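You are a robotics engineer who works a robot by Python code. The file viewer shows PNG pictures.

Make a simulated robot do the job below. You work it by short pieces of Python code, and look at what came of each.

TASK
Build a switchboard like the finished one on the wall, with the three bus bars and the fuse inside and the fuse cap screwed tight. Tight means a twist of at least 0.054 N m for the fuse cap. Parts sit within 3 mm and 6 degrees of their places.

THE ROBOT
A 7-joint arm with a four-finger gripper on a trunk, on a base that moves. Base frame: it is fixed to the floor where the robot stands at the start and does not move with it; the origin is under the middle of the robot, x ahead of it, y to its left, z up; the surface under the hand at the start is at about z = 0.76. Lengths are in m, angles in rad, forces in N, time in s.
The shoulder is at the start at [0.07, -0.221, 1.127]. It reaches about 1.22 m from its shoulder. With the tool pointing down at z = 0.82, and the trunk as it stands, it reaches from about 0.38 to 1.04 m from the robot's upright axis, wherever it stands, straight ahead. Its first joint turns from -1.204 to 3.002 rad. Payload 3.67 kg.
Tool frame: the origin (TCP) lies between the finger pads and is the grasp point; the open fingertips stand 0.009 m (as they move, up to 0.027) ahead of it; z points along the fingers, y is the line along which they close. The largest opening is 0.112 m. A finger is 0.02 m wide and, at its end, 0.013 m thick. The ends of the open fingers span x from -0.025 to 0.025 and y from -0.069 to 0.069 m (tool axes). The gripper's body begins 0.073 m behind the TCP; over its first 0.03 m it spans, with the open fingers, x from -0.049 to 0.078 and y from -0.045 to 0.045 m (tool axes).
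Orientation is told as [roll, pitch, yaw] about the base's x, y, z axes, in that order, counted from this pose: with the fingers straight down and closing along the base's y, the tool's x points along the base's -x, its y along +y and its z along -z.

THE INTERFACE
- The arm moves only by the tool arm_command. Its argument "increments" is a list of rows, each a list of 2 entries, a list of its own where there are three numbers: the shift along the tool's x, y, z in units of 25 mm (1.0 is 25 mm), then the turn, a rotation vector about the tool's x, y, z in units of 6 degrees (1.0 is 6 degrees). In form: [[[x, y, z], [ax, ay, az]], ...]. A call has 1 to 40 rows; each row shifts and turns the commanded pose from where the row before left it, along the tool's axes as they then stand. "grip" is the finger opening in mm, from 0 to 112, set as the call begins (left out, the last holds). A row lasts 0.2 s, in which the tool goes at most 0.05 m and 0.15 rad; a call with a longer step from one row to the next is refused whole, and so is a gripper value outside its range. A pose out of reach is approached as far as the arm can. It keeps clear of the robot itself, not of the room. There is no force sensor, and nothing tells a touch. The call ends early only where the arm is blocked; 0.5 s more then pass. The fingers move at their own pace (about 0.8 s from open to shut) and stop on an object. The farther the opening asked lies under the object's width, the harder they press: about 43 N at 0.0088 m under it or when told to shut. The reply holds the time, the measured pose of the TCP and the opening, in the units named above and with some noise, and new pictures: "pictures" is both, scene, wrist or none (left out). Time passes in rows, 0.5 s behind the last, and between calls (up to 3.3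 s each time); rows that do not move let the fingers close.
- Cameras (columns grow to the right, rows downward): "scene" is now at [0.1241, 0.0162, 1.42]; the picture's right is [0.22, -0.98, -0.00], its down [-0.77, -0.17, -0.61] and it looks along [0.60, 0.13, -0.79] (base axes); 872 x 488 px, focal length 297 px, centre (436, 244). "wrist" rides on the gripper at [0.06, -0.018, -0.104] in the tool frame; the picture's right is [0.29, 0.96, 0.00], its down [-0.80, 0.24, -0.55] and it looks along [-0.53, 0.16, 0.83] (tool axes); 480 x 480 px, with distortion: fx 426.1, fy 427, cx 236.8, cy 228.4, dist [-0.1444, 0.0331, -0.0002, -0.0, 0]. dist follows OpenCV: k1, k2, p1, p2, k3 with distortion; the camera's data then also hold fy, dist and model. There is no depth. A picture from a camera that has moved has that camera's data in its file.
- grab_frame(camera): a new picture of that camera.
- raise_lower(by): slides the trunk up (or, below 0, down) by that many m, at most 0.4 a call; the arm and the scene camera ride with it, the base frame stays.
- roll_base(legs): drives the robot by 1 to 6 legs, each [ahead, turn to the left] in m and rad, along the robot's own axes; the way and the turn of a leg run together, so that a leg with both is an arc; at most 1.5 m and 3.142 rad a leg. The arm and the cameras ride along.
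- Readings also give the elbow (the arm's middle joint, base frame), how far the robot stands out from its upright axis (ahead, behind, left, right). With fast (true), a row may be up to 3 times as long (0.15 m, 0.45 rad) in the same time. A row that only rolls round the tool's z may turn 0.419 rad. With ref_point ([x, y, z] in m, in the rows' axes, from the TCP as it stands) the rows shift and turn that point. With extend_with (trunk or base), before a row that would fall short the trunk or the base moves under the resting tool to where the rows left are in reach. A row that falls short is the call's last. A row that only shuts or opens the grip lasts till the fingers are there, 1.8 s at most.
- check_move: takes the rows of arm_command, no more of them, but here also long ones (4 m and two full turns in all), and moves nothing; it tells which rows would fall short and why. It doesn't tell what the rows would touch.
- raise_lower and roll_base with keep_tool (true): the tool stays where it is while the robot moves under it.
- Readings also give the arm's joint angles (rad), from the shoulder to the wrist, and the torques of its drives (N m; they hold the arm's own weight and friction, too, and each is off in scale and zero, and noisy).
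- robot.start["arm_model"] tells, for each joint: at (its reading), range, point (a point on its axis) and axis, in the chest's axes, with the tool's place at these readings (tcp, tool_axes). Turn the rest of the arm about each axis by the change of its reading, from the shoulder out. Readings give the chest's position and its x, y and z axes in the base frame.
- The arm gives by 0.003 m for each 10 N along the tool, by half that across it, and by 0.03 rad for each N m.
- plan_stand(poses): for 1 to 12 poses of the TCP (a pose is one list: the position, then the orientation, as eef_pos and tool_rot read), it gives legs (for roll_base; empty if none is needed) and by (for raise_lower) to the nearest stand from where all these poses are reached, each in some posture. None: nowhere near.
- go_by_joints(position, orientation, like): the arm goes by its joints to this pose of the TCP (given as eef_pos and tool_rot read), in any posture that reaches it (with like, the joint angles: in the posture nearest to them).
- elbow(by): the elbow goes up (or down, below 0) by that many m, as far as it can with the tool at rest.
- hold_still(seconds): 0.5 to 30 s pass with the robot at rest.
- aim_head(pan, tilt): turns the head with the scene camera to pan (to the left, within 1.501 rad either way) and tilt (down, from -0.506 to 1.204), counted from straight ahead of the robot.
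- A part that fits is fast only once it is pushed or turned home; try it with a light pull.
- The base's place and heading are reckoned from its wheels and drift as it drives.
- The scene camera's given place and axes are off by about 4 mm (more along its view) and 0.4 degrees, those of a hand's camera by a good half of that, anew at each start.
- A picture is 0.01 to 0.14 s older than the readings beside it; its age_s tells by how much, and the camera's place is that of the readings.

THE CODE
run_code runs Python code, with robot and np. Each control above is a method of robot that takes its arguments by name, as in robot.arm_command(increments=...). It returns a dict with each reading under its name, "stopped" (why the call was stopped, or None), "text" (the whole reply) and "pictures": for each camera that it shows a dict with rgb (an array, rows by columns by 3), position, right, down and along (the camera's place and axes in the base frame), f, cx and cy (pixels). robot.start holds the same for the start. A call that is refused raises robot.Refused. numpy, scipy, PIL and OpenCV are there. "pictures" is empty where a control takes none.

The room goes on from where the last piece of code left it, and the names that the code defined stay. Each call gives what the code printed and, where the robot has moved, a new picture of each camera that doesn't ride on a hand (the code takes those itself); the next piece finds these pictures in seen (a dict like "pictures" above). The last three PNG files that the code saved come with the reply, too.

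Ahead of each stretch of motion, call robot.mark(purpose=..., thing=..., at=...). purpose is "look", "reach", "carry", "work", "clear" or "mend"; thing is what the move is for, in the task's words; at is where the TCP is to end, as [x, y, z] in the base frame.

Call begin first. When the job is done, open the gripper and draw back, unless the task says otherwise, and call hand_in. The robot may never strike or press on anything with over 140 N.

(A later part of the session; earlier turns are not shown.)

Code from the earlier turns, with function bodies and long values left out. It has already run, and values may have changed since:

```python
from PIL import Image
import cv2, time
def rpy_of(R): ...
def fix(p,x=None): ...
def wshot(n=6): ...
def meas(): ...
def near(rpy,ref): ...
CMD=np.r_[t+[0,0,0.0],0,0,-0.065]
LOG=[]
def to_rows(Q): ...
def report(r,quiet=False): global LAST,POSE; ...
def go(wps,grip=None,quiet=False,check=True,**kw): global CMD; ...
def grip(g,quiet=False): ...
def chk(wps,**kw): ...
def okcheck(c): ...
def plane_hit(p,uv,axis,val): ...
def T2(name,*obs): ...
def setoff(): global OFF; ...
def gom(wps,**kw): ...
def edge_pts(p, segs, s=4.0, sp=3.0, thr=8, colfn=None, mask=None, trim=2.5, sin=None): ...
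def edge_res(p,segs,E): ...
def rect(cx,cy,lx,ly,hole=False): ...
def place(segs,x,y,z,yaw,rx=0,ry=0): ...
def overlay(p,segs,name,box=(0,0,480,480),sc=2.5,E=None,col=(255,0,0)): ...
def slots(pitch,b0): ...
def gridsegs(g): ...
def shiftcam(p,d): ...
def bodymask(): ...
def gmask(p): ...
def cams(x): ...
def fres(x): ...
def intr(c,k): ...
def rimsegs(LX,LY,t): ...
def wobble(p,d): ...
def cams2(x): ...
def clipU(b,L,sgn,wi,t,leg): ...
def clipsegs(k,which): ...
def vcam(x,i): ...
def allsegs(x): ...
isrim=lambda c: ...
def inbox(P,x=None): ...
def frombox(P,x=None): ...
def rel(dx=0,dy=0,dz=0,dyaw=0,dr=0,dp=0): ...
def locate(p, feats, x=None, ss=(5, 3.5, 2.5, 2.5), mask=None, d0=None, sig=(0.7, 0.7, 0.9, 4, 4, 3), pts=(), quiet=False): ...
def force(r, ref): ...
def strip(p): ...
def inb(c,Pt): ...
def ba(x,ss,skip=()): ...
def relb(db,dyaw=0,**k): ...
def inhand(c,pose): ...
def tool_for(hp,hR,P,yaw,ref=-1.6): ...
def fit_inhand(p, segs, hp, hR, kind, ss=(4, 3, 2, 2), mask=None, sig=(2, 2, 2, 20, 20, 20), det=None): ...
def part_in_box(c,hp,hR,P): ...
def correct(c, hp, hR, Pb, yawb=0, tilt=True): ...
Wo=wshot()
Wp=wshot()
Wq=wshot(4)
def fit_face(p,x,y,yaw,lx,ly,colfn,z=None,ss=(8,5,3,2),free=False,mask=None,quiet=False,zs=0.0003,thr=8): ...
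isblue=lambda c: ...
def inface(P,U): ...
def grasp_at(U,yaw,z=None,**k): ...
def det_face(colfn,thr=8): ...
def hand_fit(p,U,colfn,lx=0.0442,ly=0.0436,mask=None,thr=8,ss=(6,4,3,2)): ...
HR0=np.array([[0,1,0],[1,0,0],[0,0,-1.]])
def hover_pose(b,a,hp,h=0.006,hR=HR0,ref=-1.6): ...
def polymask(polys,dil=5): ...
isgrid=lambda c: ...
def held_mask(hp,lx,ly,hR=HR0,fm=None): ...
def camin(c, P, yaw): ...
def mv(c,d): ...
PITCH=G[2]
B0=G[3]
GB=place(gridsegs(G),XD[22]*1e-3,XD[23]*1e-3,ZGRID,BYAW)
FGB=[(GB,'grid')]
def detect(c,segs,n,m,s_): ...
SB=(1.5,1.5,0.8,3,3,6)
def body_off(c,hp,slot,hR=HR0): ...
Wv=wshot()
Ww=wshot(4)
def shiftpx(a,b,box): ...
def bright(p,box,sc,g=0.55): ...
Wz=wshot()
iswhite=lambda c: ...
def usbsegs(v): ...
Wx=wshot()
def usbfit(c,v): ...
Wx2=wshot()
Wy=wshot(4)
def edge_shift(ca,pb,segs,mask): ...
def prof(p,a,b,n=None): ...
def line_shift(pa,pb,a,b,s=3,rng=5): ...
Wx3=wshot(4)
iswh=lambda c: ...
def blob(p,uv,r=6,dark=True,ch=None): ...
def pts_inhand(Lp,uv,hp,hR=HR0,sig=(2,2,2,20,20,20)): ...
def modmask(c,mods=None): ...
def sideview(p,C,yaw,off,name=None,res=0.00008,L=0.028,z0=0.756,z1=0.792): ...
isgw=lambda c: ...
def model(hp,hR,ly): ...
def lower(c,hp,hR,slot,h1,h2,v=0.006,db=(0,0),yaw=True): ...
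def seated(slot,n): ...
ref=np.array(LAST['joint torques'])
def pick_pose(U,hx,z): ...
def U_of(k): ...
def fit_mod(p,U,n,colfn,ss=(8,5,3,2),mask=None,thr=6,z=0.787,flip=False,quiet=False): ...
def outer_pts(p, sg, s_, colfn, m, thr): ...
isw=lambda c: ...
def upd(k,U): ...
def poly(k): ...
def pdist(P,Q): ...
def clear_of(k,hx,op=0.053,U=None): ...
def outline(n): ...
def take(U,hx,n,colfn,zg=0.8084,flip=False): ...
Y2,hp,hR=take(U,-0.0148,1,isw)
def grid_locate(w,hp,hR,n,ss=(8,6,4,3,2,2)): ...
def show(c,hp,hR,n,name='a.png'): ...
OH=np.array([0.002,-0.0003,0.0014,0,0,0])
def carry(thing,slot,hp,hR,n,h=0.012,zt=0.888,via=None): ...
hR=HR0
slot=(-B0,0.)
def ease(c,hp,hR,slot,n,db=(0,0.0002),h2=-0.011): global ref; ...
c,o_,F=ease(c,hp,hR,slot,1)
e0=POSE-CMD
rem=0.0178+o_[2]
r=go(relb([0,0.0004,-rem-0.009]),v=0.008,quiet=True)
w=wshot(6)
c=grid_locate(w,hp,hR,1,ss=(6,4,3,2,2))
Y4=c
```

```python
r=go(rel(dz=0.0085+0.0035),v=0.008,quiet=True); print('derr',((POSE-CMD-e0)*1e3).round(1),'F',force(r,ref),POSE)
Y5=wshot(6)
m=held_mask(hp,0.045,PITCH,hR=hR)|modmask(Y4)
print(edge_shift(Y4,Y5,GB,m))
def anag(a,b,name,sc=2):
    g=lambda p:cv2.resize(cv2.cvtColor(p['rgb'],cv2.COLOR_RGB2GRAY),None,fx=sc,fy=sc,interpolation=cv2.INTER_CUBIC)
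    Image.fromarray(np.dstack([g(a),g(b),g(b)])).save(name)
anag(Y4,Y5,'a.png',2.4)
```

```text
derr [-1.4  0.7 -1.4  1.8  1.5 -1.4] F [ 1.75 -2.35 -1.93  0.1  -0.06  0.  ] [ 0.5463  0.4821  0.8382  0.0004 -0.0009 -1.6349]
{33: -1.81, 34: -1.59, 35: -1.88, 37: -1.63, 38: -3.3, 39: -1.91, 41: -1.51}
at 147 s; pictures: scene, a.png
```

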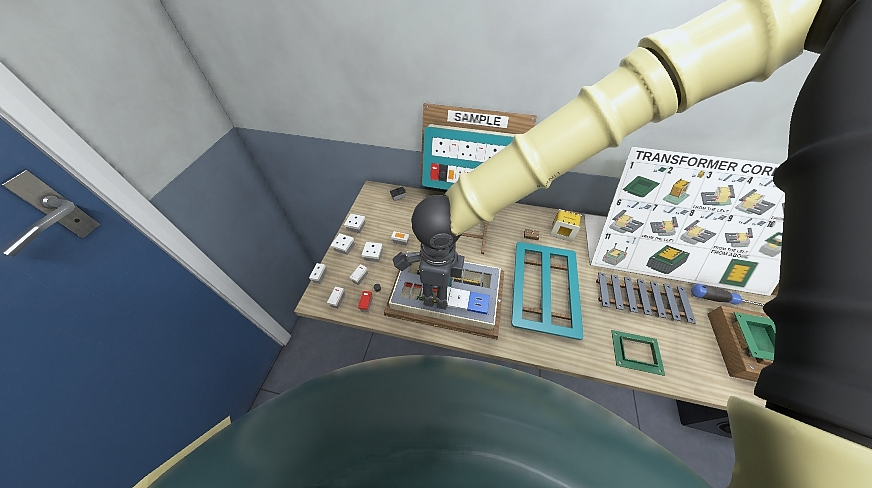

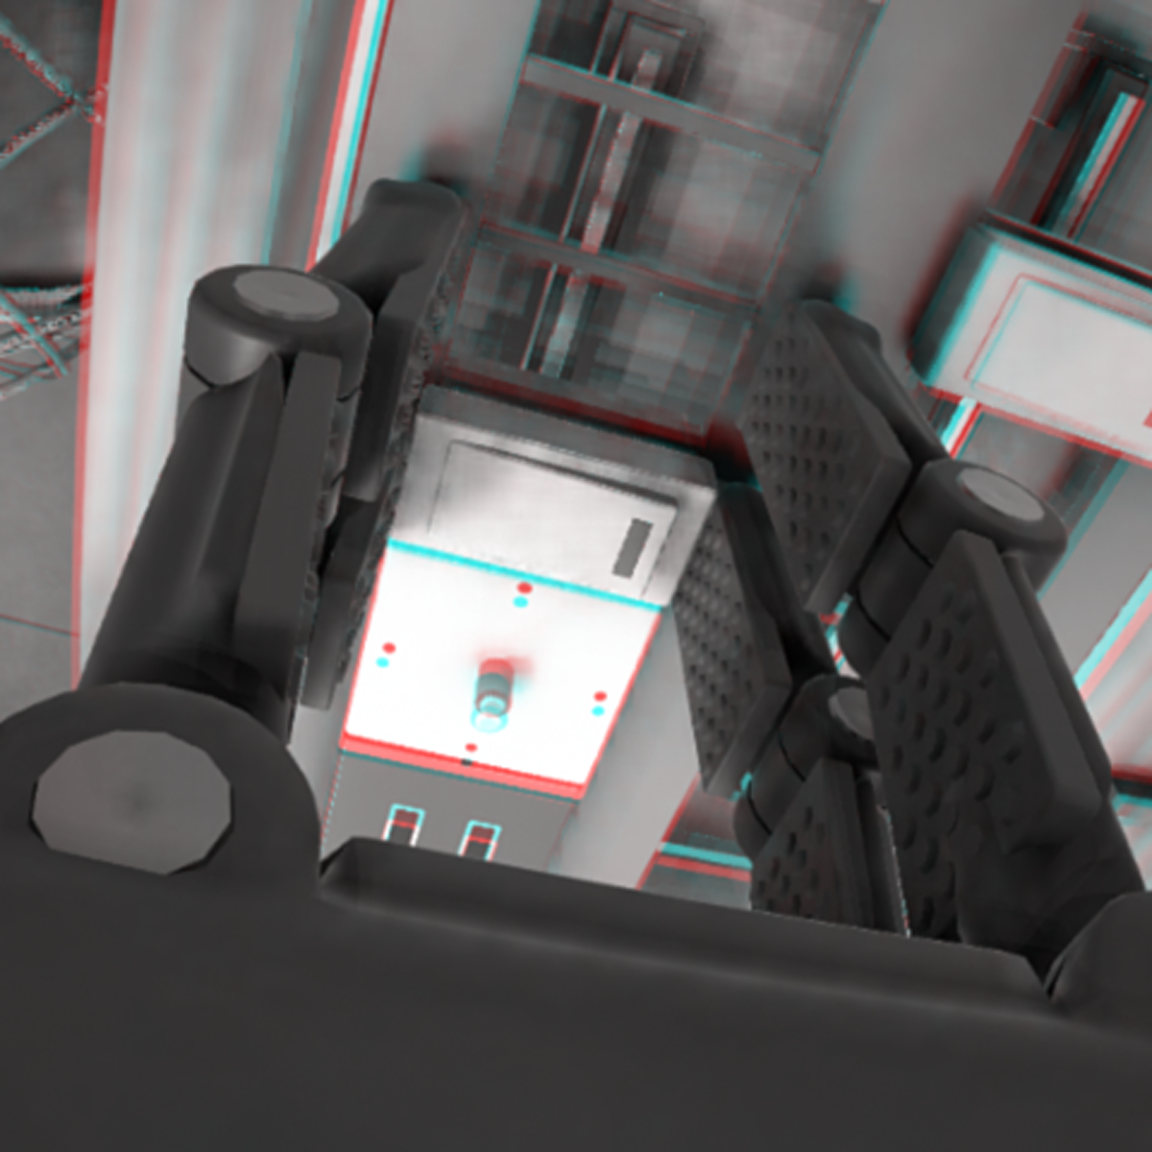

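```python
r=go(rel(dz=-0.0035-0.0113),v=0.008,quiet=True); print('derr',((POSE-CMD-e0)*1e3).round(1),'F',force(r,ref),POSE)
w=wshot(6); Y6=grid_locate(w,hp,hR,1,ss=(6,4,3,2,2)); body_off(Y6,hp,slot,hR=hR)
r=go(rel(dz=0.0113+0.003),v=0.008,quiet=True); print('derr',((POSE-CMD-e0)*1e3).round(1),'F',force(r,ref),POSE)
Y7=wshot(6)
print(edge_shift(Y6,Y7,GB,m))
anag(Y6,Y7,'a.png',2.4)
```

```text
derr [-2.2  1.   9.3  3.7 -2.8 -2.5] F [ 1.11 -6.15 28.32 -0.07 -0.04 -0.03] [ 0.5454  0.4824  0.8341  0.0022 -0.0052 -1.6361]
wobble [-0.3 -0.9  0.3 -3.  -3.2  1.8] [('grid', 239, 0.24)] tcp [0.5459 0.4808 0.8344] [ 0.0056 -0.008  -1.6343]
body off mm [  0.01  -0.92 -19.25] rot mrad [-8.  -5.6 -1.3]
derr [-0.6  0.1  0.8  2.4  3.  -1. ] F [ 1.09 -3.8   0.07 -0.09  0.06 -0.03] [ 0.547   0.4814  0.8399  0.0009  0.0007 -1.6345]
{33: -3.4, 34: -1.9, 35: -0.25, 37: -3.0, 38: -3.58, 39: -0.19, 41: -2.95}
at 149 s; pictures: scene, a.png
```

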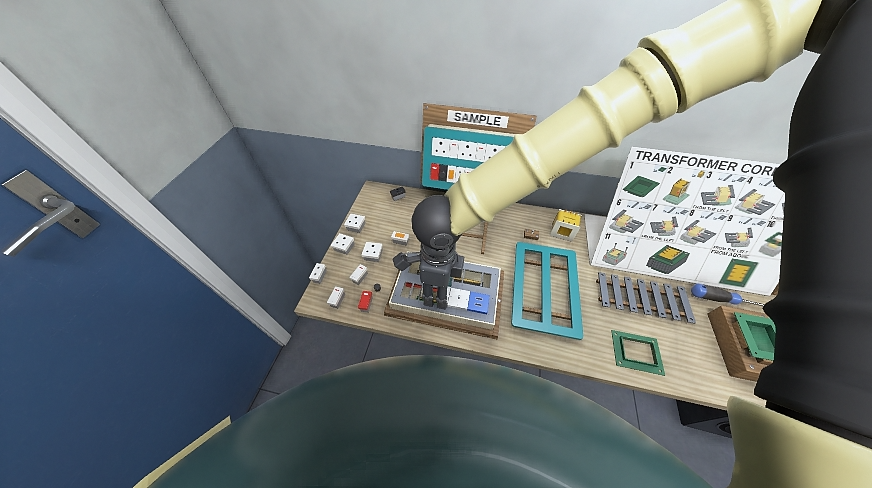

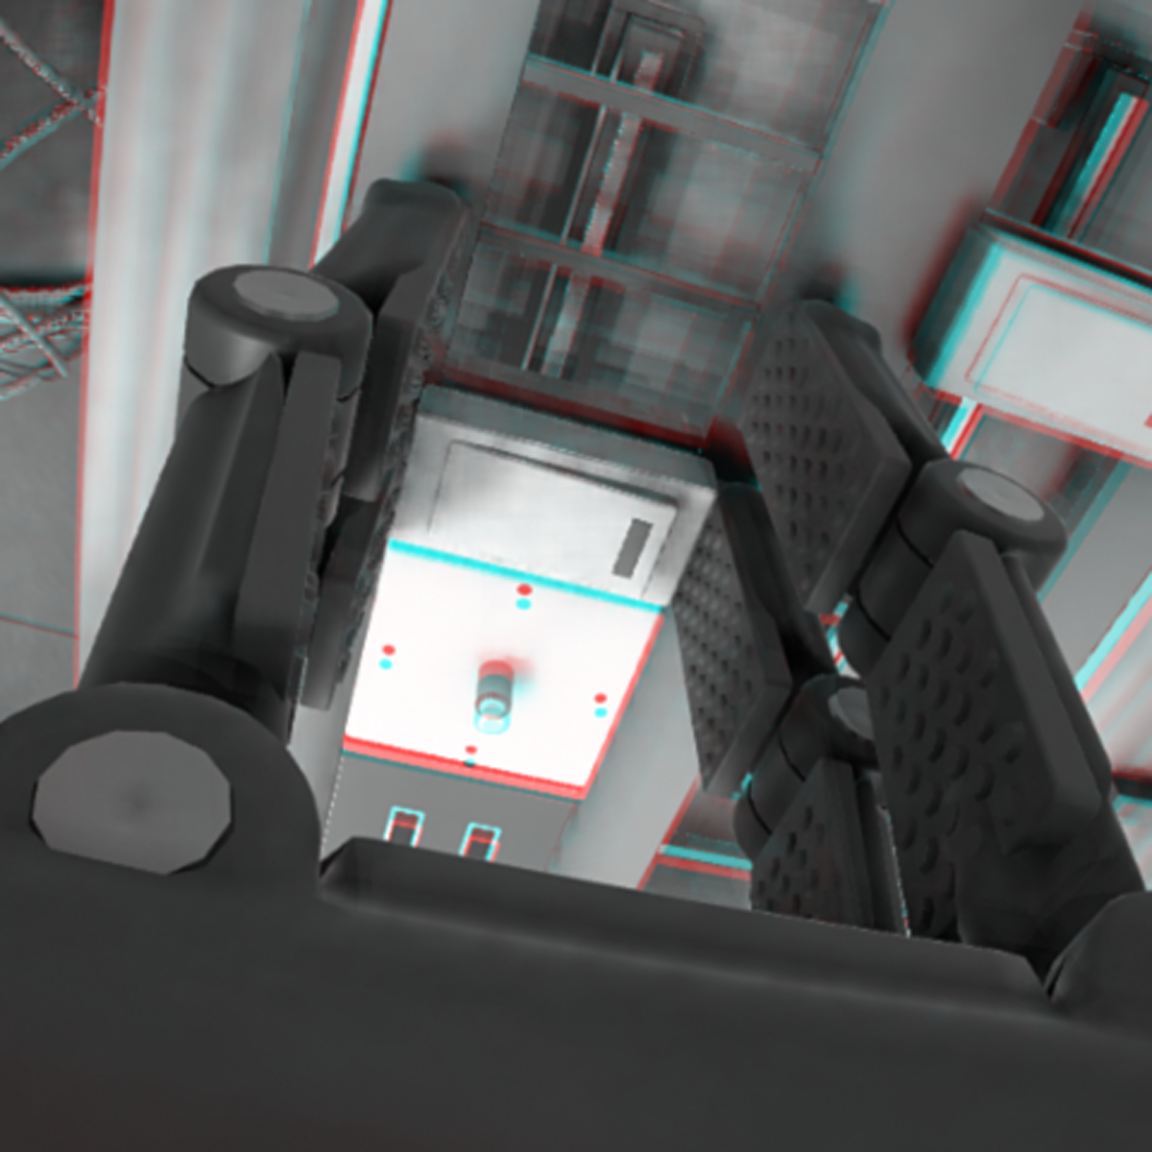

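```python
r=go(rel(dz=-0.003-0.0175),v=0.009,quiet=True); print('derr',((POSE-CMD-e0)*1e3).round(1),'F',force(r,ref),POSE)
w=wshot(6); Y8=grid_locate(w,hp,hR,1,ss=(6,4,3,2,2)); body_off(Y8,hp,slot,hR=hR)
anag(Y6,Y8,'a.png',2.4)
```

```text
derr [ -1.9   0.3  16.4   5.5 -10.4  -0.7] F [ 0.81 -4.86 42.91 -0.33 -0.13 -0.03] [ 0.5458  0.4816  0.835   0.0041 -0.0128 -1.6343]
wobble [-0.6 -0.2 -1.5 -2.  -2.6 -0.7] [('grid', 241, 0.21)] tcp [0.5458 0.481  0.8335] [ 0.0068 -0.0147 -1.635 ]
body off mm [ -0.    -1.04 -20.03] rot mrad [-14.7  -6.8  -1.9]
at 150 s; pictures: scene, a.png
```

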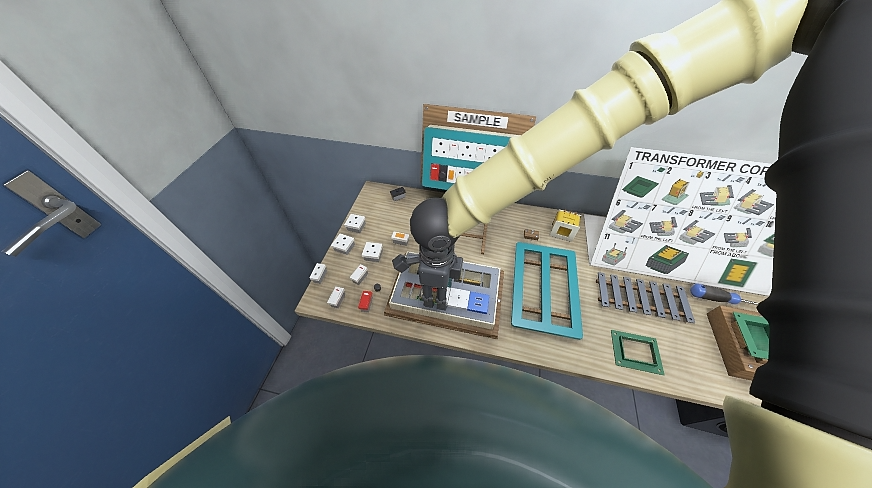

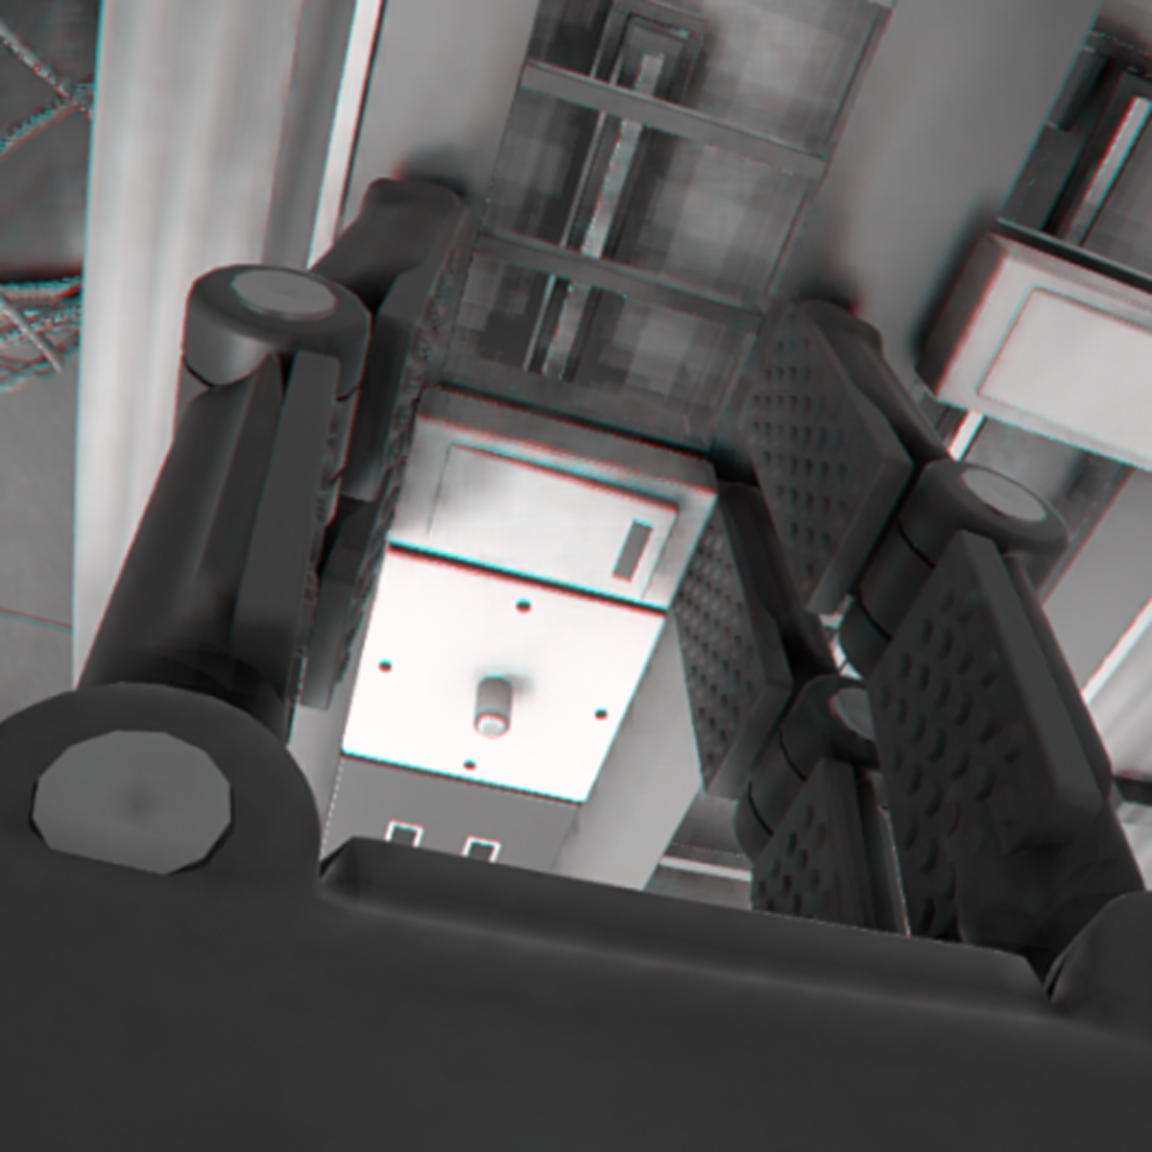

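```python
r=go(rel(dz=0.0175+0.0015),v=0.009,quiet=True); print('derr',((POSE-CMD-e0)*1e3).round(1),'F',force(r,ref),POSE)
Y9=wshot(6)
print(edge_shift(Y8,Y9,GB,m))
anag(Y8,Y9,'a.png',2.4)
```

```text
derr [-0.7  0.7  0.4  0.   4.  -0.3] F [ 0.63 -2.36 -0.94 -0.15 -0.16 -0.01] [ 0.5469  0.4821  0.8379 -0.0014  0.0016 -1.6338]
{22: -2.89, 33: -3.59, 34: -2.21, 35: -0.05, 37: -3.22, 38: -3.65, 39: -0.14, 41: -2.92}
at 151 s; pictures: scene, a.png
```

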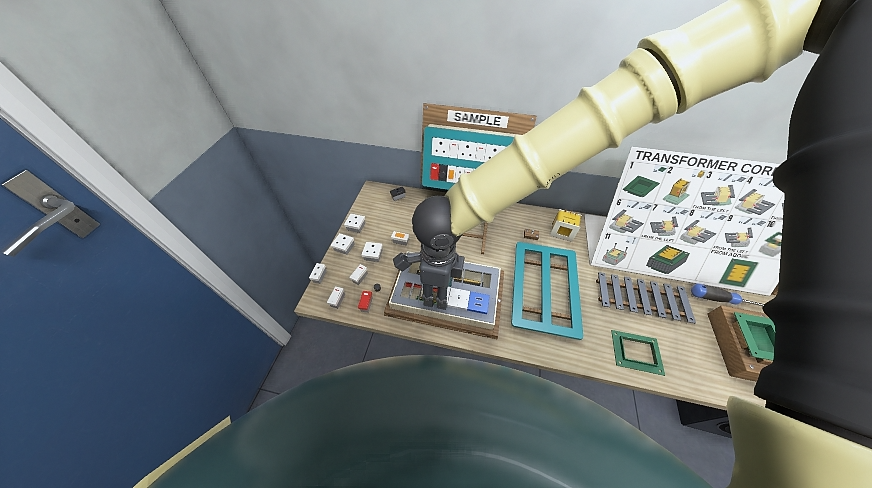

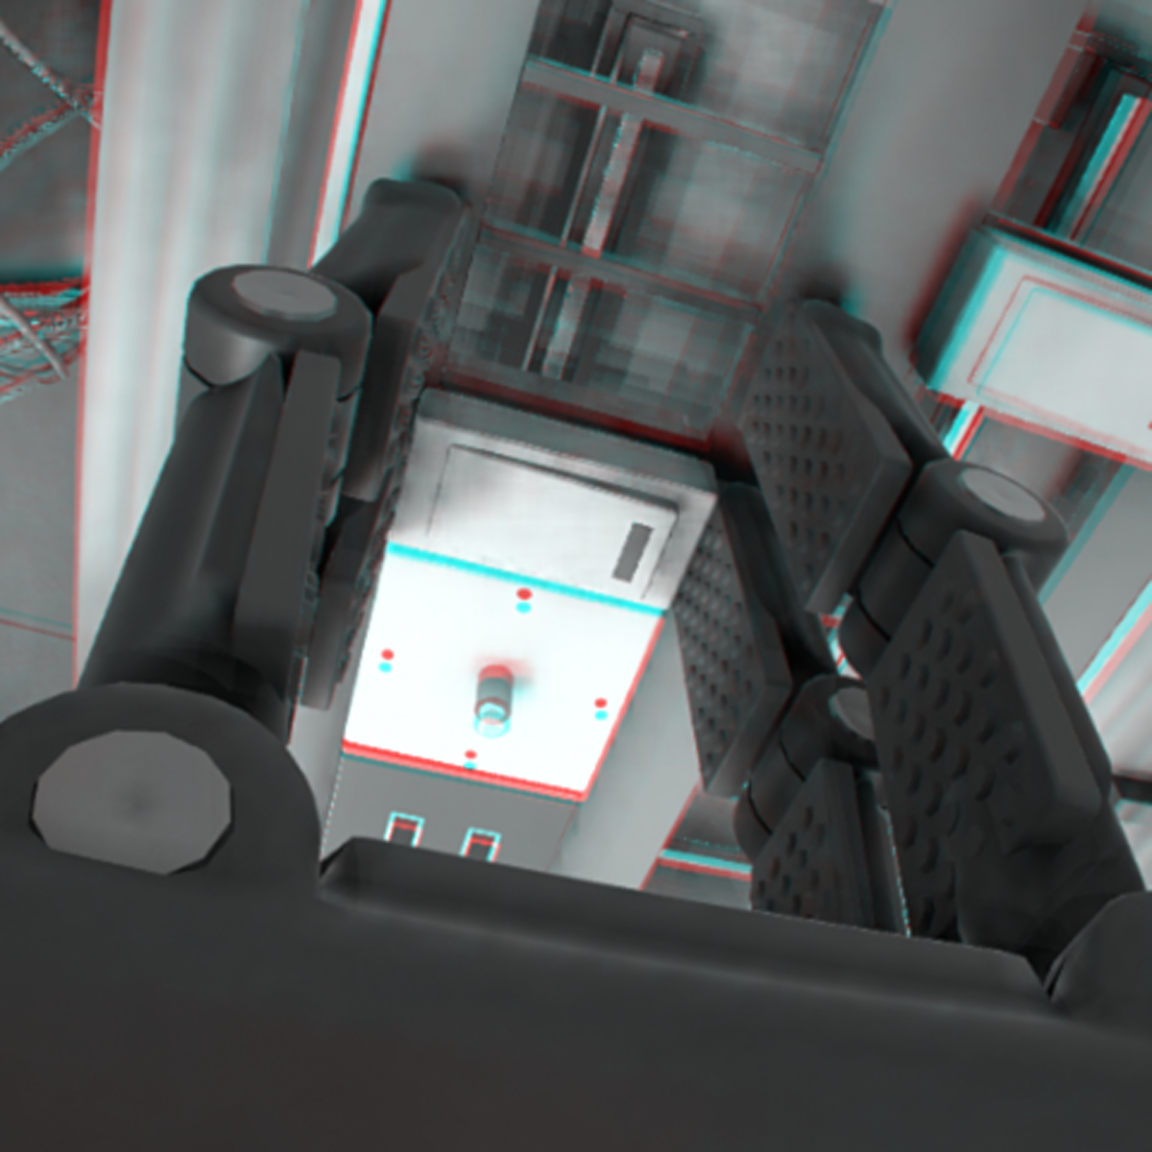

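```python
for k in ['Wn','Wo','Wp','Wq','Wu','Wv','Ww','Wx','Wy','Wz','Wx2','Wx3']:
    p_=fix(globals()[k]); print(k,p_['t'],rpy_of(p_['R']))
for i,l in enumerate(LOG):
    if 14<i<len(LOG)-0: print(i,l[0][:3],((l[1]-l[0])*1e3).round(1),l[4],l[3])
anag(Wo,Wp,'a.png',2); anag(Wp,Wq,'b.png',2)
```

```text
0.4482 -0.071   0.8588] [ 1.3  1.2  2.   0.2  6.1 -1.8] 0.0279 [3.37, -26.35, 8.68, 2.86, -0.1, 0.13, 0.44]
20 [ 0.4496 -0.089   0.788 ] [-0.1  1.5  0.7 -1.9  6.1  4.9] 0.0279 [3.26, -24.43, 9.11, 4.94, -0.06, 0.1, 0.38]
21 [ 0.4496 -0.089   0.788 ] [ 1.2 -0.6  1.6  1.4  2.4 -0.4] 0.0079 [3.29, -23.9, 9.21, 4.51, -0.06, 0.02, 0.36]
22 [0.543  0.4773 0.8105] [ 1.5  0.6  1.1  0.7 -2.3  1.4] 0.0079 [36.89, 4.09, 9.11, -1.49, -0.02, -0.02, 0.38]
23 [0.5417 0.4775 0.7885] [ 3.   1.8  9.6  1.6 -3.   0.7] 0.0079 [28.44, -0.72, 2.08, 0.65, 0.46, -0.68, 0.4]
24 [0.5417 0.4775 0.8   ] [ 2.2  3.2  0.5 -1.1  3.3 -1.1] 0.0079 [37.96, 3.97, 9.98, -1.25, 0.02, 0.32, 0.36]
25 [0.5417 0.4775 0.797 ] [ 0.7  1.3  2.2 -4.3  2.3  1.5] 0.028 [37.71, 2.96, 8.49, -1.12, -0.11, 0.05, 0.42]
26 [0.7741 0.4572 0.8301] [ 2.1  0.7  1.9  0.3 -2.6  1. ] 0.028 [45.04, 0.58, 13.47, -1.73, 0.04, -0.75, 0.45]
27 [0.7736 0.4587 0.8004] [2.6 0.8 3.3 0.  3.2 0.3] 0.038 [42.04, -0.1, 11.75, -1.44, 0.03, -0.47, 0.38]
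28 [0.7739 0.4581 0.7991] [ 1.4  2.   3.1 -3.   4.9 -2.4] 0.0387 [41.48, 0.61, 10.87, -1.67, -0.05, -0.18, 0.33]
29 [0.7739 0.4581 0.7991] [ 0.4  0.4  3.3 -6.3  5.2 -1.7] 0.0251 [41.5, 0.72, 10.97, -1.67, -0.21, -0.46, 0.33]
30 [0.5847 0.468  0.8479] [ 0.7  0.1  1.2  0.6 -2.5  5.6] 0.0251 [36.73, 0.74, 10.3, -0.22, -0.19, -0.76, 0.35]
31 [0.5775 0.4693 0.8371] [1.6 1.2 2.  1.  3.2 0.2] 0.0251 [36.31, 0.24, 10.0, -0.2, -0.18, -0.81, 0.42]
32 [0.5769 0.4693 0.8241] [ 1.   0.9  9.8  1.3  3.8 -3.2] 0.0251 [26.45, -1.93, -0.97, -0.19, -0.07, 1.38, 0.27]
33 [0.5769 0.4693 0.8359] [ 2.4  1.4  1.   1.   6.4 -3.1] 0.0251 [38.54, 0.5, 12.19, 0.25, -0.25, -1.15, 0.43]
34 [0.5769 0.4693 0.8319] [ 1.5  1.2  3.3  0.8  7.2 -3. ] 0.0251 [35.52, 0.05, 8.65, -0.79, -0.11, -0.24, 0.36]
35 [0.5769 0.4693 0.8319] [ 2.6 -0.2  1.2  3.  -2.  -2.5] 0.0561 [37.39, -0.59, 10.26, -0.26, -0.07, -0.61, 0.38]
36 [ 0.5218 -0.0683  0.8348] [ 0.7 -0.6  0.5 -1.1  1.9 -2.5] 0.0561 [10.7, -22.98, 10.46, 1.65, -0.08, 0.05, 0.46]
37 [ 0.521  -0.0687  0.8051] [ 2.3  0.4  1.  -2.2  2.9  0.2] 0.0561 [11.84, -20.89, 10.85, 2.62, 0.05, 0.14, 0.38]
38 [ 0.521  -0.0687  0.8051] [ 2.6  0.6  0.1 -0.6  5.4  0.3] 0.045 [11.26, -21.99, 10.49, 2.33, -0.1, 0.1, 0.44]
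39 [0.5397 0.3854 0.8538] [ 3.   0.8  2.  -2.6 -1.6  0.2] 0.045 [35.38, 0.12, 8.64, -1.38, -0.12, 0.02, 0.36]
40 [0.5383 0.3845 0.8433] [ 3.   1.   1.5 -2.6  0.7  2.9] 0.045 [35.53, -0.3, 8.74, -1.13, 0.13, 0.27, 0.46]
41 [0.5383 0.3845 0.8222] [ 2.   0.5 10.7  1.9  1.8  2.8] 0.045 [25.96, -3.49, 0.34, -0.84, -0.14, -0.49, 0.45]
42 [0.5383 0.3845 0.834 ] [ 2.2  1.1  0.6 -4.3  1.   4.1] 0.045 [35.65, -0.1, 8.51, -0.42, 0.05, 0.23, 0.41]
43 [0.5383 0.3845 0.8162] [ 1.4  1.4 16.1 -1.3  3.4  2.9] 0.045 [18.82, -5.17, -4.25, -1.17, -0.11, -0.95, 0.37]
44 [0.5383 0.3845 0.834 ] [ 1.9  0.3  2.3 -3.8  2.6  3.9] 0.045 [35.16, 0.1, 8.39, -1.01, -0.07, 0.35, 0.43]
45 [0.5383 0.3845 0.8305] [ 1.7  1.5  2.5 -3.7  1.4  4. ] 0.045 [35.29, 0.75, 8.01, -0.64, -0.08, 0.28, 0.42]
46 [0.5383 0.3845 0.8305] [ 2.3  0.2  1.5 -2.7  3.5 -2.5] 0.0536 [35.76, -0.72, 8.8, -0.94, -0.2, 0.15, 0.44]
47 [0.5383 0.3845 0.8332] [ 2.7  0.7  1.9 -1.   2.9 -0.9] 0.0536 [34.66, -0.13, 8.4, -0.3, -0.01, 0.09, 0.36]
48 [0.5383 0.3845 0.8332] [ 1.2  1.1  1.5  0.5  5.2 -2.7] 0.045 [33.73, -0.6, 7.72, 0.58, 0.67, 0.36, 0.35]
49 [0.5383 0.3845 0.8242] [ 1.2  1.  10.3  1.3  5.3 -2.6] 0.045 [24.34, -3.46, 0.25, -1.5, -0.25, -0.5, 0.33]
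50 [0.5383 0.3845 0.8357] [ 1.6  1.3  0.5 -0.6  1.6 -2.3] 0.045 [35.15, -0.36, 9.06, -1.26, -0.08, 0.09, 0.43]
51 [0.5383 0.3845 0.8162] [ 1.4  1.4 18.4  7.8  5.9  1.2] 0.045 [16.32, -5.73, -5.57, 0.35, 0.68, -1.04, 0.33]
52 [0.5383 0.3845 0.8357] [ 1.6  0.1  0.7 -3.4  3.9  1.3] 0.045 [35.49, 0.12, 9.01, -1.0, -0.06, 0.21, 0.46]
53 [0.5383 0.3845 0.8252] [ 2.  -0.   9.5  7.   5.   1.9] 0.045 [26.61, -2.75, 0.83, -0.99, 0.05, -0.37, 0.51]
54 [0.5383 0.3845 0.833 ] [ 1.6  2.   0.6  6.2  4.  -0.1] 0.045 [35.38, 0.21, 9.12, -0.54, 0.28, -0.28, 0.36]
55 [0.5383 0.3845 0.833 ] [ 2.2  1.2  1.6  2.   3.7 -2.2] 0.0557 [35.47, -0.05, 8.66, -0.86, 0.0, -0.07, 0.36]
56 [ 0.4744 -0.4042  0.845 ] [ 2.7  2.7  3.  -0.3  5.2 -4.2] 0.0557 [4.92, -31.0, 13.09, 3.53, 0.03, 0.0, 0.38]
57 [ 0.4732 -0.4047  0.8059] [ 2.6  1.8  1.7 -1.6  6.3 -3.2] 0.0557 [3.87, -29.66, 13.88, 3.79, -0.13, 0.07, 0.41]
58 [ 0.4732 -0.4047  0.8059] [ 1.5  2.1  2.2  2.3  6.3 -4.1] 0.0447 [4.62, -29.89, 13.7, 3.83, -0.09, -0.1, 0.36]
59 [0.5417 0.4304 0.8622] [2.1 2.2 0.8 0.3 0.4 1.2] 0.0447 [35.84, 1.47, 9.39, -2.1, -0.08, -0.07, 0.39]
60 [0.5408 0.43   0.8469] [ 1.5 -0.1  3.9  2.3  0.8  1.6] 0.0447 [33.18, -0.11, 8.02, -1.69, 0.07, -0.62, 0.44]
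61 [0.5406 0.4308 0.8459] [ 2.4  0.7  3.4  4.7 -2.1  3. ] 0.0447 [32.0, -0.54, 7.39, -0.75, 0.43, -0.77, 0.57]
62 [0.5406 0.4308 0.8634] [ 2.3 -0.4  1.3 -0.4  3.1  0.6] 0.0447 [35.62, 0.85, 9.46, -2.07, -0.02, 0.1, 0.37]
63 [0.5414 0.4313 0.8627] [ 1.5 -0.4  1.7  1.   3.5  0.3] 0.0447 [35.76, 1.63, 9.61, -2.33, -0.01, 0.05, 0.47]
64 [0.542  0.4316 0.8433] [ 1.7 -0.   0.6  3.5  1.9 -3.2] 0.0447 [35.98, 0.11, 8.55, -0.19, 0.53, 0.06, 0.43]
65 [0.542  0.4316 0.8433] [ 2.1  0.6  1.6  1.5  2.4 -3.6] 0.0505 [36.07, 1.49, 9.68, -1.5, 0.05, 0.02, 0.35]
66 [0.542  0.4316 0.8433] [ 2.4  0.3  1.5  2.   2.9 -3.8] 0.0136 [36.28, 1.51, 9.43, -1.26, -0.05, 0.1, 0.38]
67 [0.5415 0.4313 0.8288] [ 2.4 -0.9 13.   0.6  0.9 -1.8] 0.0136 [23.75, -3.08, -1.69, -0.93, -0.5, -0.88, 0.39]
68 [0.5415 0.4313 0.8648] [ 1.3  0.7  2.4  2.3  1.4 -1.9] 0.0136 [35.13, 1.27, 9.49, -2.7, 0.04, 0.11, 0.37]
69 [0.9087 0.7315 0.8564] [ 1.8 -0.3  1.3 -1.8  4.8 -0.8] 0.0566 [49.88, 5.78, 9.77, -6.02, -0.36, -0.06, 0.39]
70 [0.9208 0.734  0.8045] [ 1.9  1.5  2.1  0.9  3.7 -4.1] 0.0566 [50.0, 3.74, 9.59, -5.97, -0.46, -0.06, 0.42]
71 [0.9211 0.734  0.8025] [ 1.2 -0.2  2.1 -0.4  3.9 -4.4] 0.0566 [49.57, 3.43, 9.65, -5.95, -0.4, -0.15, 0.41]
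72 [0.9211 0.734  0.8025] [ 1.2 -0.5  2.1  0.5  3.8 -4.7] 0.0443 [49.38, 3.37, 9.2, -5.62, -0.4, -0.17, 0.4]
73 [0.6117 0.4842 0.8526] [ 2.1 -0.7  2.   0.4 -3.3 -2.9] 0.0443 [38.42, 0.62, 11.2, -1.71, -0.17, -0.43, 0.43]
74 [0.6108 0.4845 0.8385] [ 2.7 -1.1  1.4  1.5 -4.4 -2.7] 0.0443 [39.42, 1.33, 10.79, -1.51, -0.1, 0.02, 0.3]
75 [0.6108 0.4845 0.8385] [ 3.3 -0.1  0.6 -1.3  5.  -2.8] 0.0514 [38.62, 0.75, 11.54, -1.57, -0.05, -0.25, 0.37]
76 [0.6116 0.5058 0.8461] [ 2.7 -0.4  0.9 -1.  -0.5  2.5] 0.0514 [39.38, 2.8, 11.61, -2.56, 0.04, -0.01, 0.35]
77 [0.6116 0.5058 0.8461] [ 3.2  0.2  0.9 -0.7 -1.1 -0.6] 0.0359 [39.69, 3.18, 11.18, -2.62, -0.04, 0.03, 0.4]
78 [0.6118 0.5055 0.8296] [ 1.8  0.3 12.6 -3.8 -2.7  1.6] 0.0366 [27.17, 1.16, -1.27, -2.26, -0.45, 0.43, 0.37]
79 [0.6118 0.5055 0.8616] [ 1.5  0.2  2.3 -1.2 -1.8  3.9] 0.0363 [39.9, 3.17, 11.39, -2.8, -0.03, 0.08, 0.37]
80 [0.5933 0.7469 0.8435] [ 3.2 -0.6  1.7  2.2  3.3 -0.2] 0.0531 [36.1, 14.93, 9.07, -7.32, -0.08, 0.06, 0.28]
81 [0.5926 0.7497 0.8069] [ 2.5 -0.6  2.8 -1.   0.8  1.5] 0.0531 [38.05, 12.21, 10.85, -6.05, -0.16, -0.07, 0.4]
82 [0.5926 0.7497 0.8069] [ 2.7 -0.3  3.1 -0.3  0.5  1.7] 0.0443 [36.97, 11.62, 10.09, -6.23, -0.05, 0.1, 0.43]
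83 [0.5444 0.4814 0.8644] [ 1.6  0.   1.7 -3.4  0.4 -1.1] 0.0443 [35.99, 5.04, 8.14, -3.52, -0.13, -0.02, 0.42]
84 [0.5445 0.4811 0.8423] [ 3.2 -0.1  1.7 -1.4 -2.4 -0.6] 0.0443 [35.61, 4.46, 8.48, -3.8, -0.19, -0.44, 0.43]
85 [0.5445 0.4815 0.8258] [ 1.8 -0.6 10.2  0.3 -2.7 -0.2] 0.0443 [27.58, 0.09, 3.67, -2.88, -0.32, -1.38, 0.45]
86 [0.5445 0.4815 0.8378] [ 1.7  0.6  0.3  0.4 -0.9 -1.9] 0.0443 [36.15, 4.23, 9.81, -3.1, 0.13, -0.54, 0.42]
87 [0.5445 0.4815 0.823 ] [ 0.9  0.9 11.   2.2 -5.2 -3.1] 0.0443 [25.28, -0.82, 1.61, -2.3, -0.24, -1.55, 0.39]
88 [0.5445 0.4815 0.8373] [ 2.5 -0.   2.5  0.9  0.7 -1.5] 0.0443 [35.92, 3.91, 9.81, -3.63, -0.22, -0.99, 0.39]
89 [0.5445 0.4815 0.8168] [  1.3   0.2  18.1   4.1 -12.8  -1.3] 0.0443 [19.44, -1.91, -3.28, -1.31, -0.25, -1.63, 0.38]
90 [0.5445 0.4815 0.8358] [ 2.4  0.6  2.  -1.4  1.6 -0.8] 0.0443 [36.46, 4.47, 9.31, -3.65, -0.03, -0.79, 0.4]
at 151 s; pictures: a.png, b.png
```

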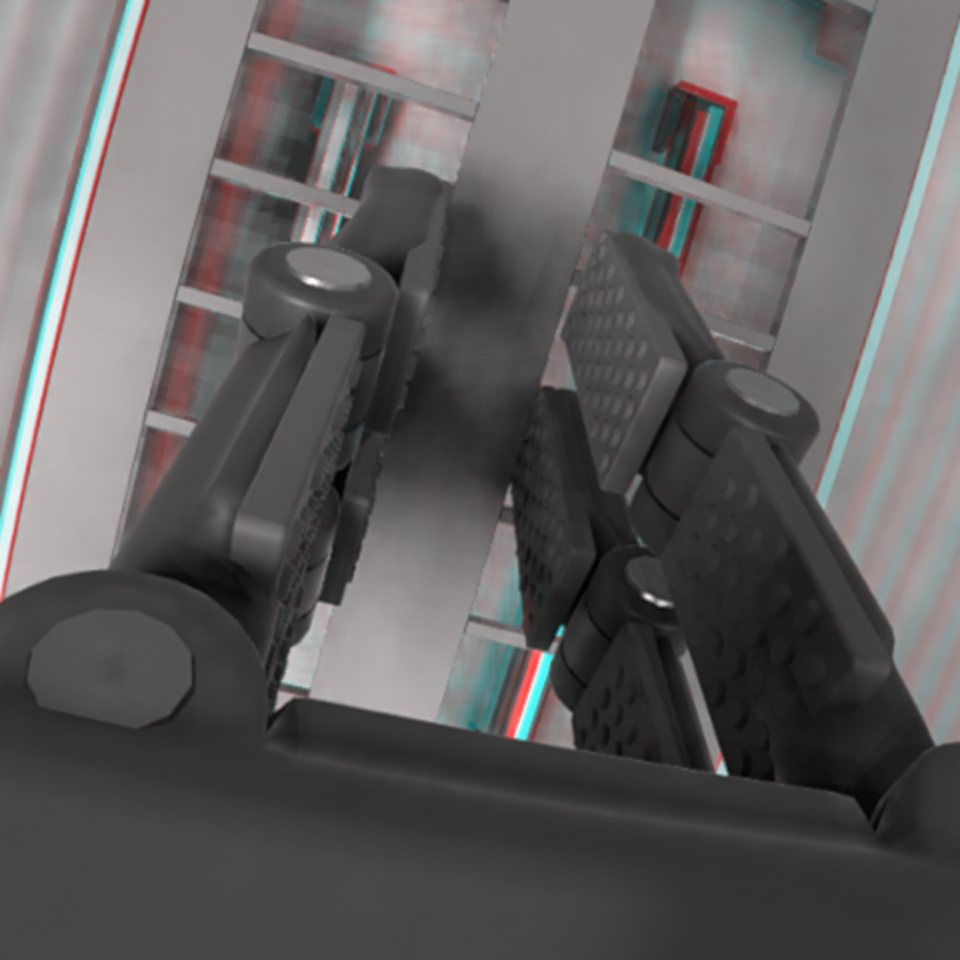

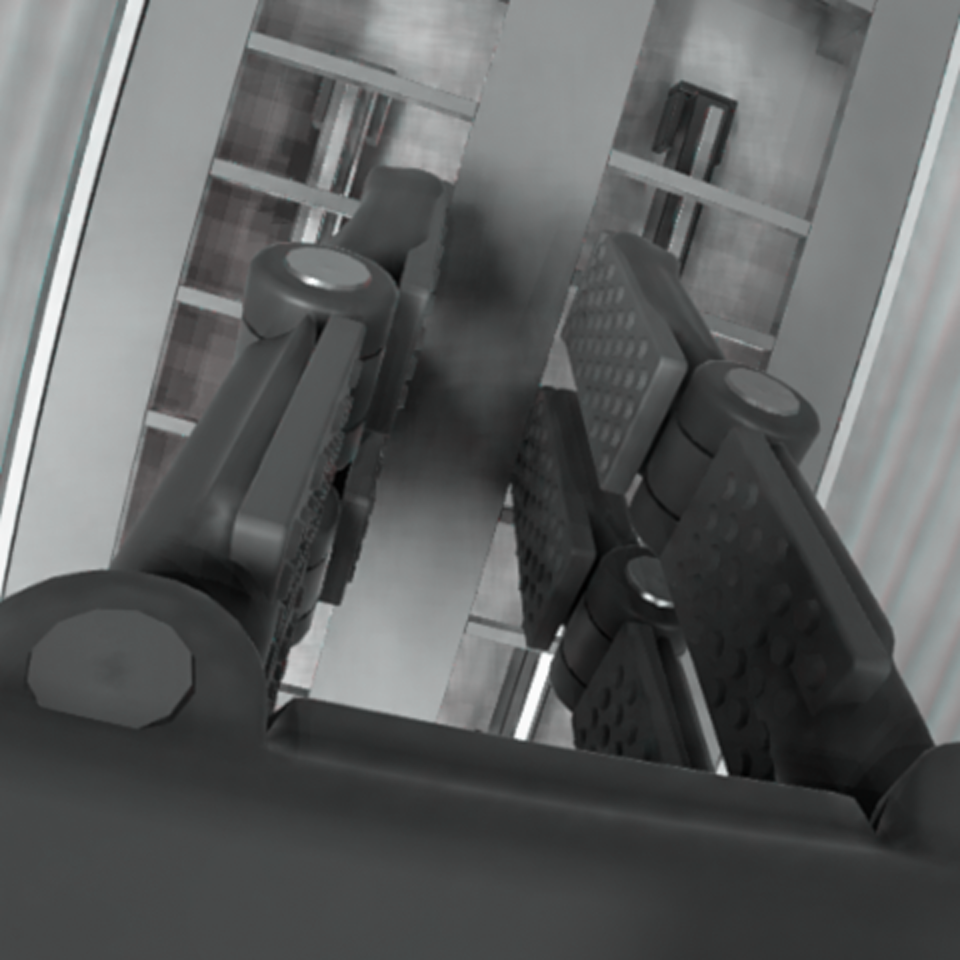

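```python
for k in ['Wv','Ww','Wx','Wy','Wz','Wx2','Wx3']:
    p_=fix(globals()[k]); print(k,p_['t'],rpy_of(p_['R']))
anag(Wy,Wz,'a.png',2); anag(Wz,Wx2,'b.png',2); anag(Wx2,Wx3,'c.png',2)
```

```text
Wv [0.5403 0.385  0.8328] [ 0.0019  0.0018 -1.6335]
Ww [0.5405 0.3856 0.8346] [-0.0043  0.001  -1.6321]
Wx [0.5396 0.3855 0.8345] [ 0.0013  0.0053 -1.6389]
Wy [0.5399 0.3846 0.8364] [-0.0034  0.0039 -1.635 ]
Wz [0.5406 0.3847 0.8319] [-0.0027  0.0035 -1.6388]
Wx2 [0.5398 0.3859 0.8346] [ 0.0078  0.0059 -1.6351]
Wx3 [0.5403 0.3845 0.8346] [ 0.007   0.005  -1.6344]
at 151 s; pictures: a.png, b.png, c.png
```

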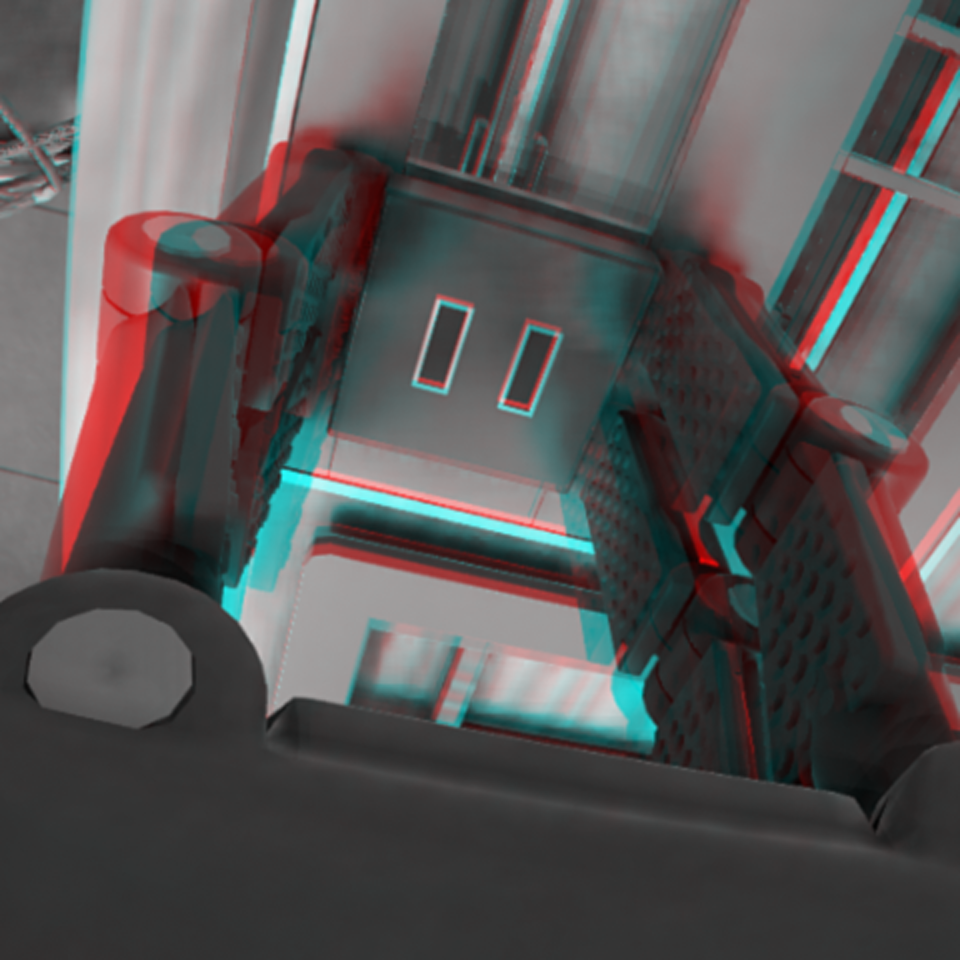

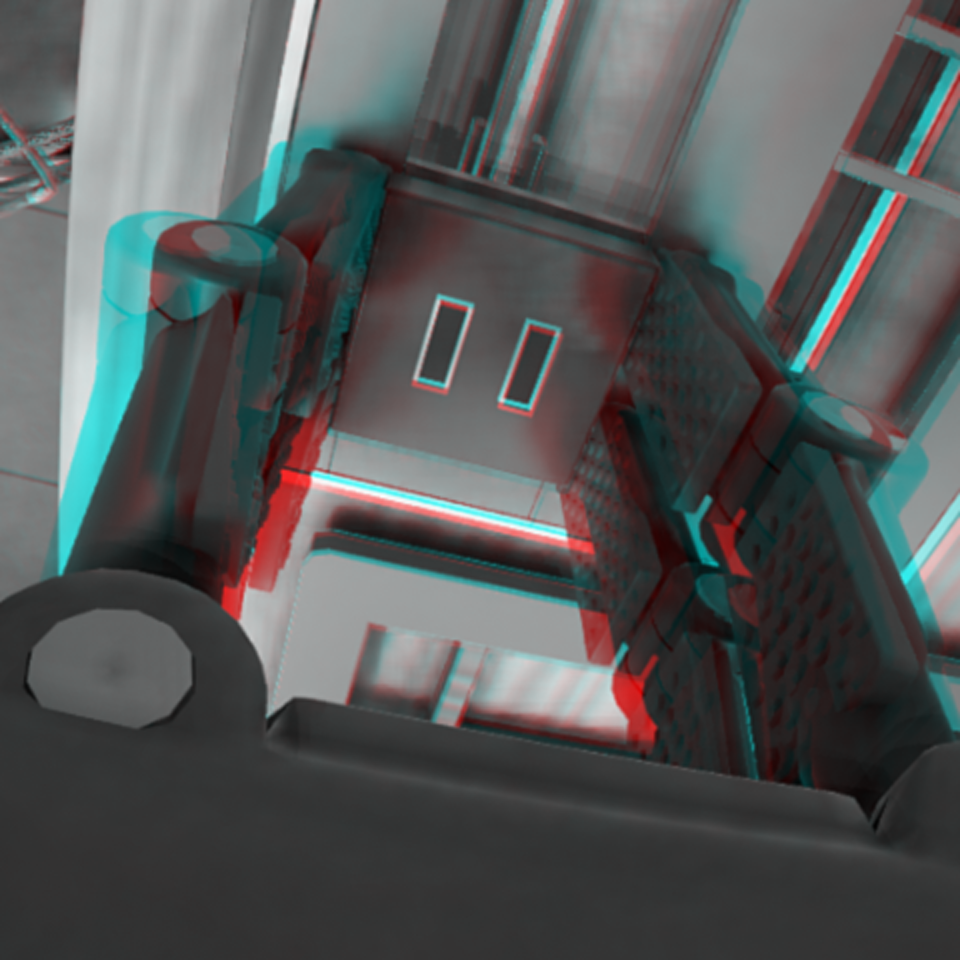

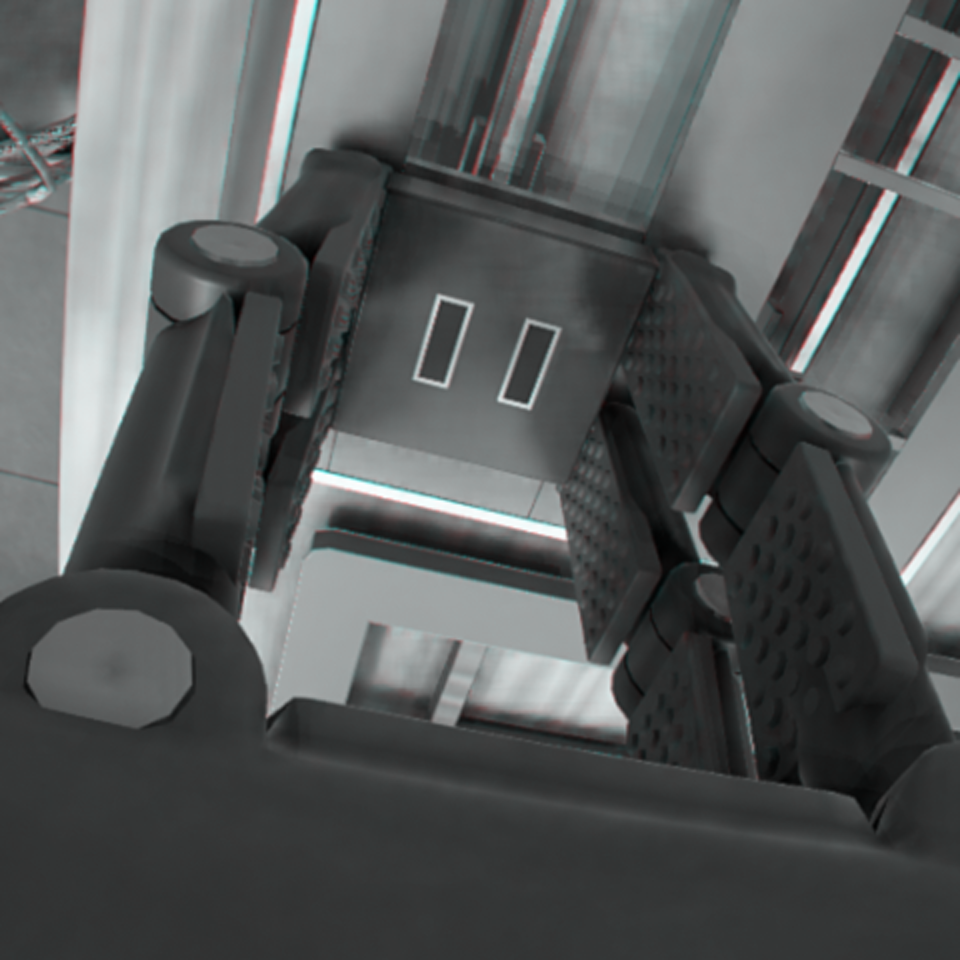

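```python
anag(Wv,Ww,'a.png',2); anag(Wx,Wy,'b.png',2); anag(Wx2,Wy,'c.png',2)
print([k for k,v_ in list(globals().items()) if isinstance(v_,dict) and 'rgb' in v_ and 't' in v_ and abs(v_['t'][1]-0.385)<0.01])
```

```text
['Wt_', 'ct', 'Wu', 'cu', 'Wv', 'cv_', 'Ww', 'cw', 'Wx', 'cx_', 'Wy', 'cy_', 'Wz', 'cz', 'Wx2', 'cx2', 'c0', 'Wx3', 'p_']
at 151 s; pictures: a.png, b.png, c.png
```

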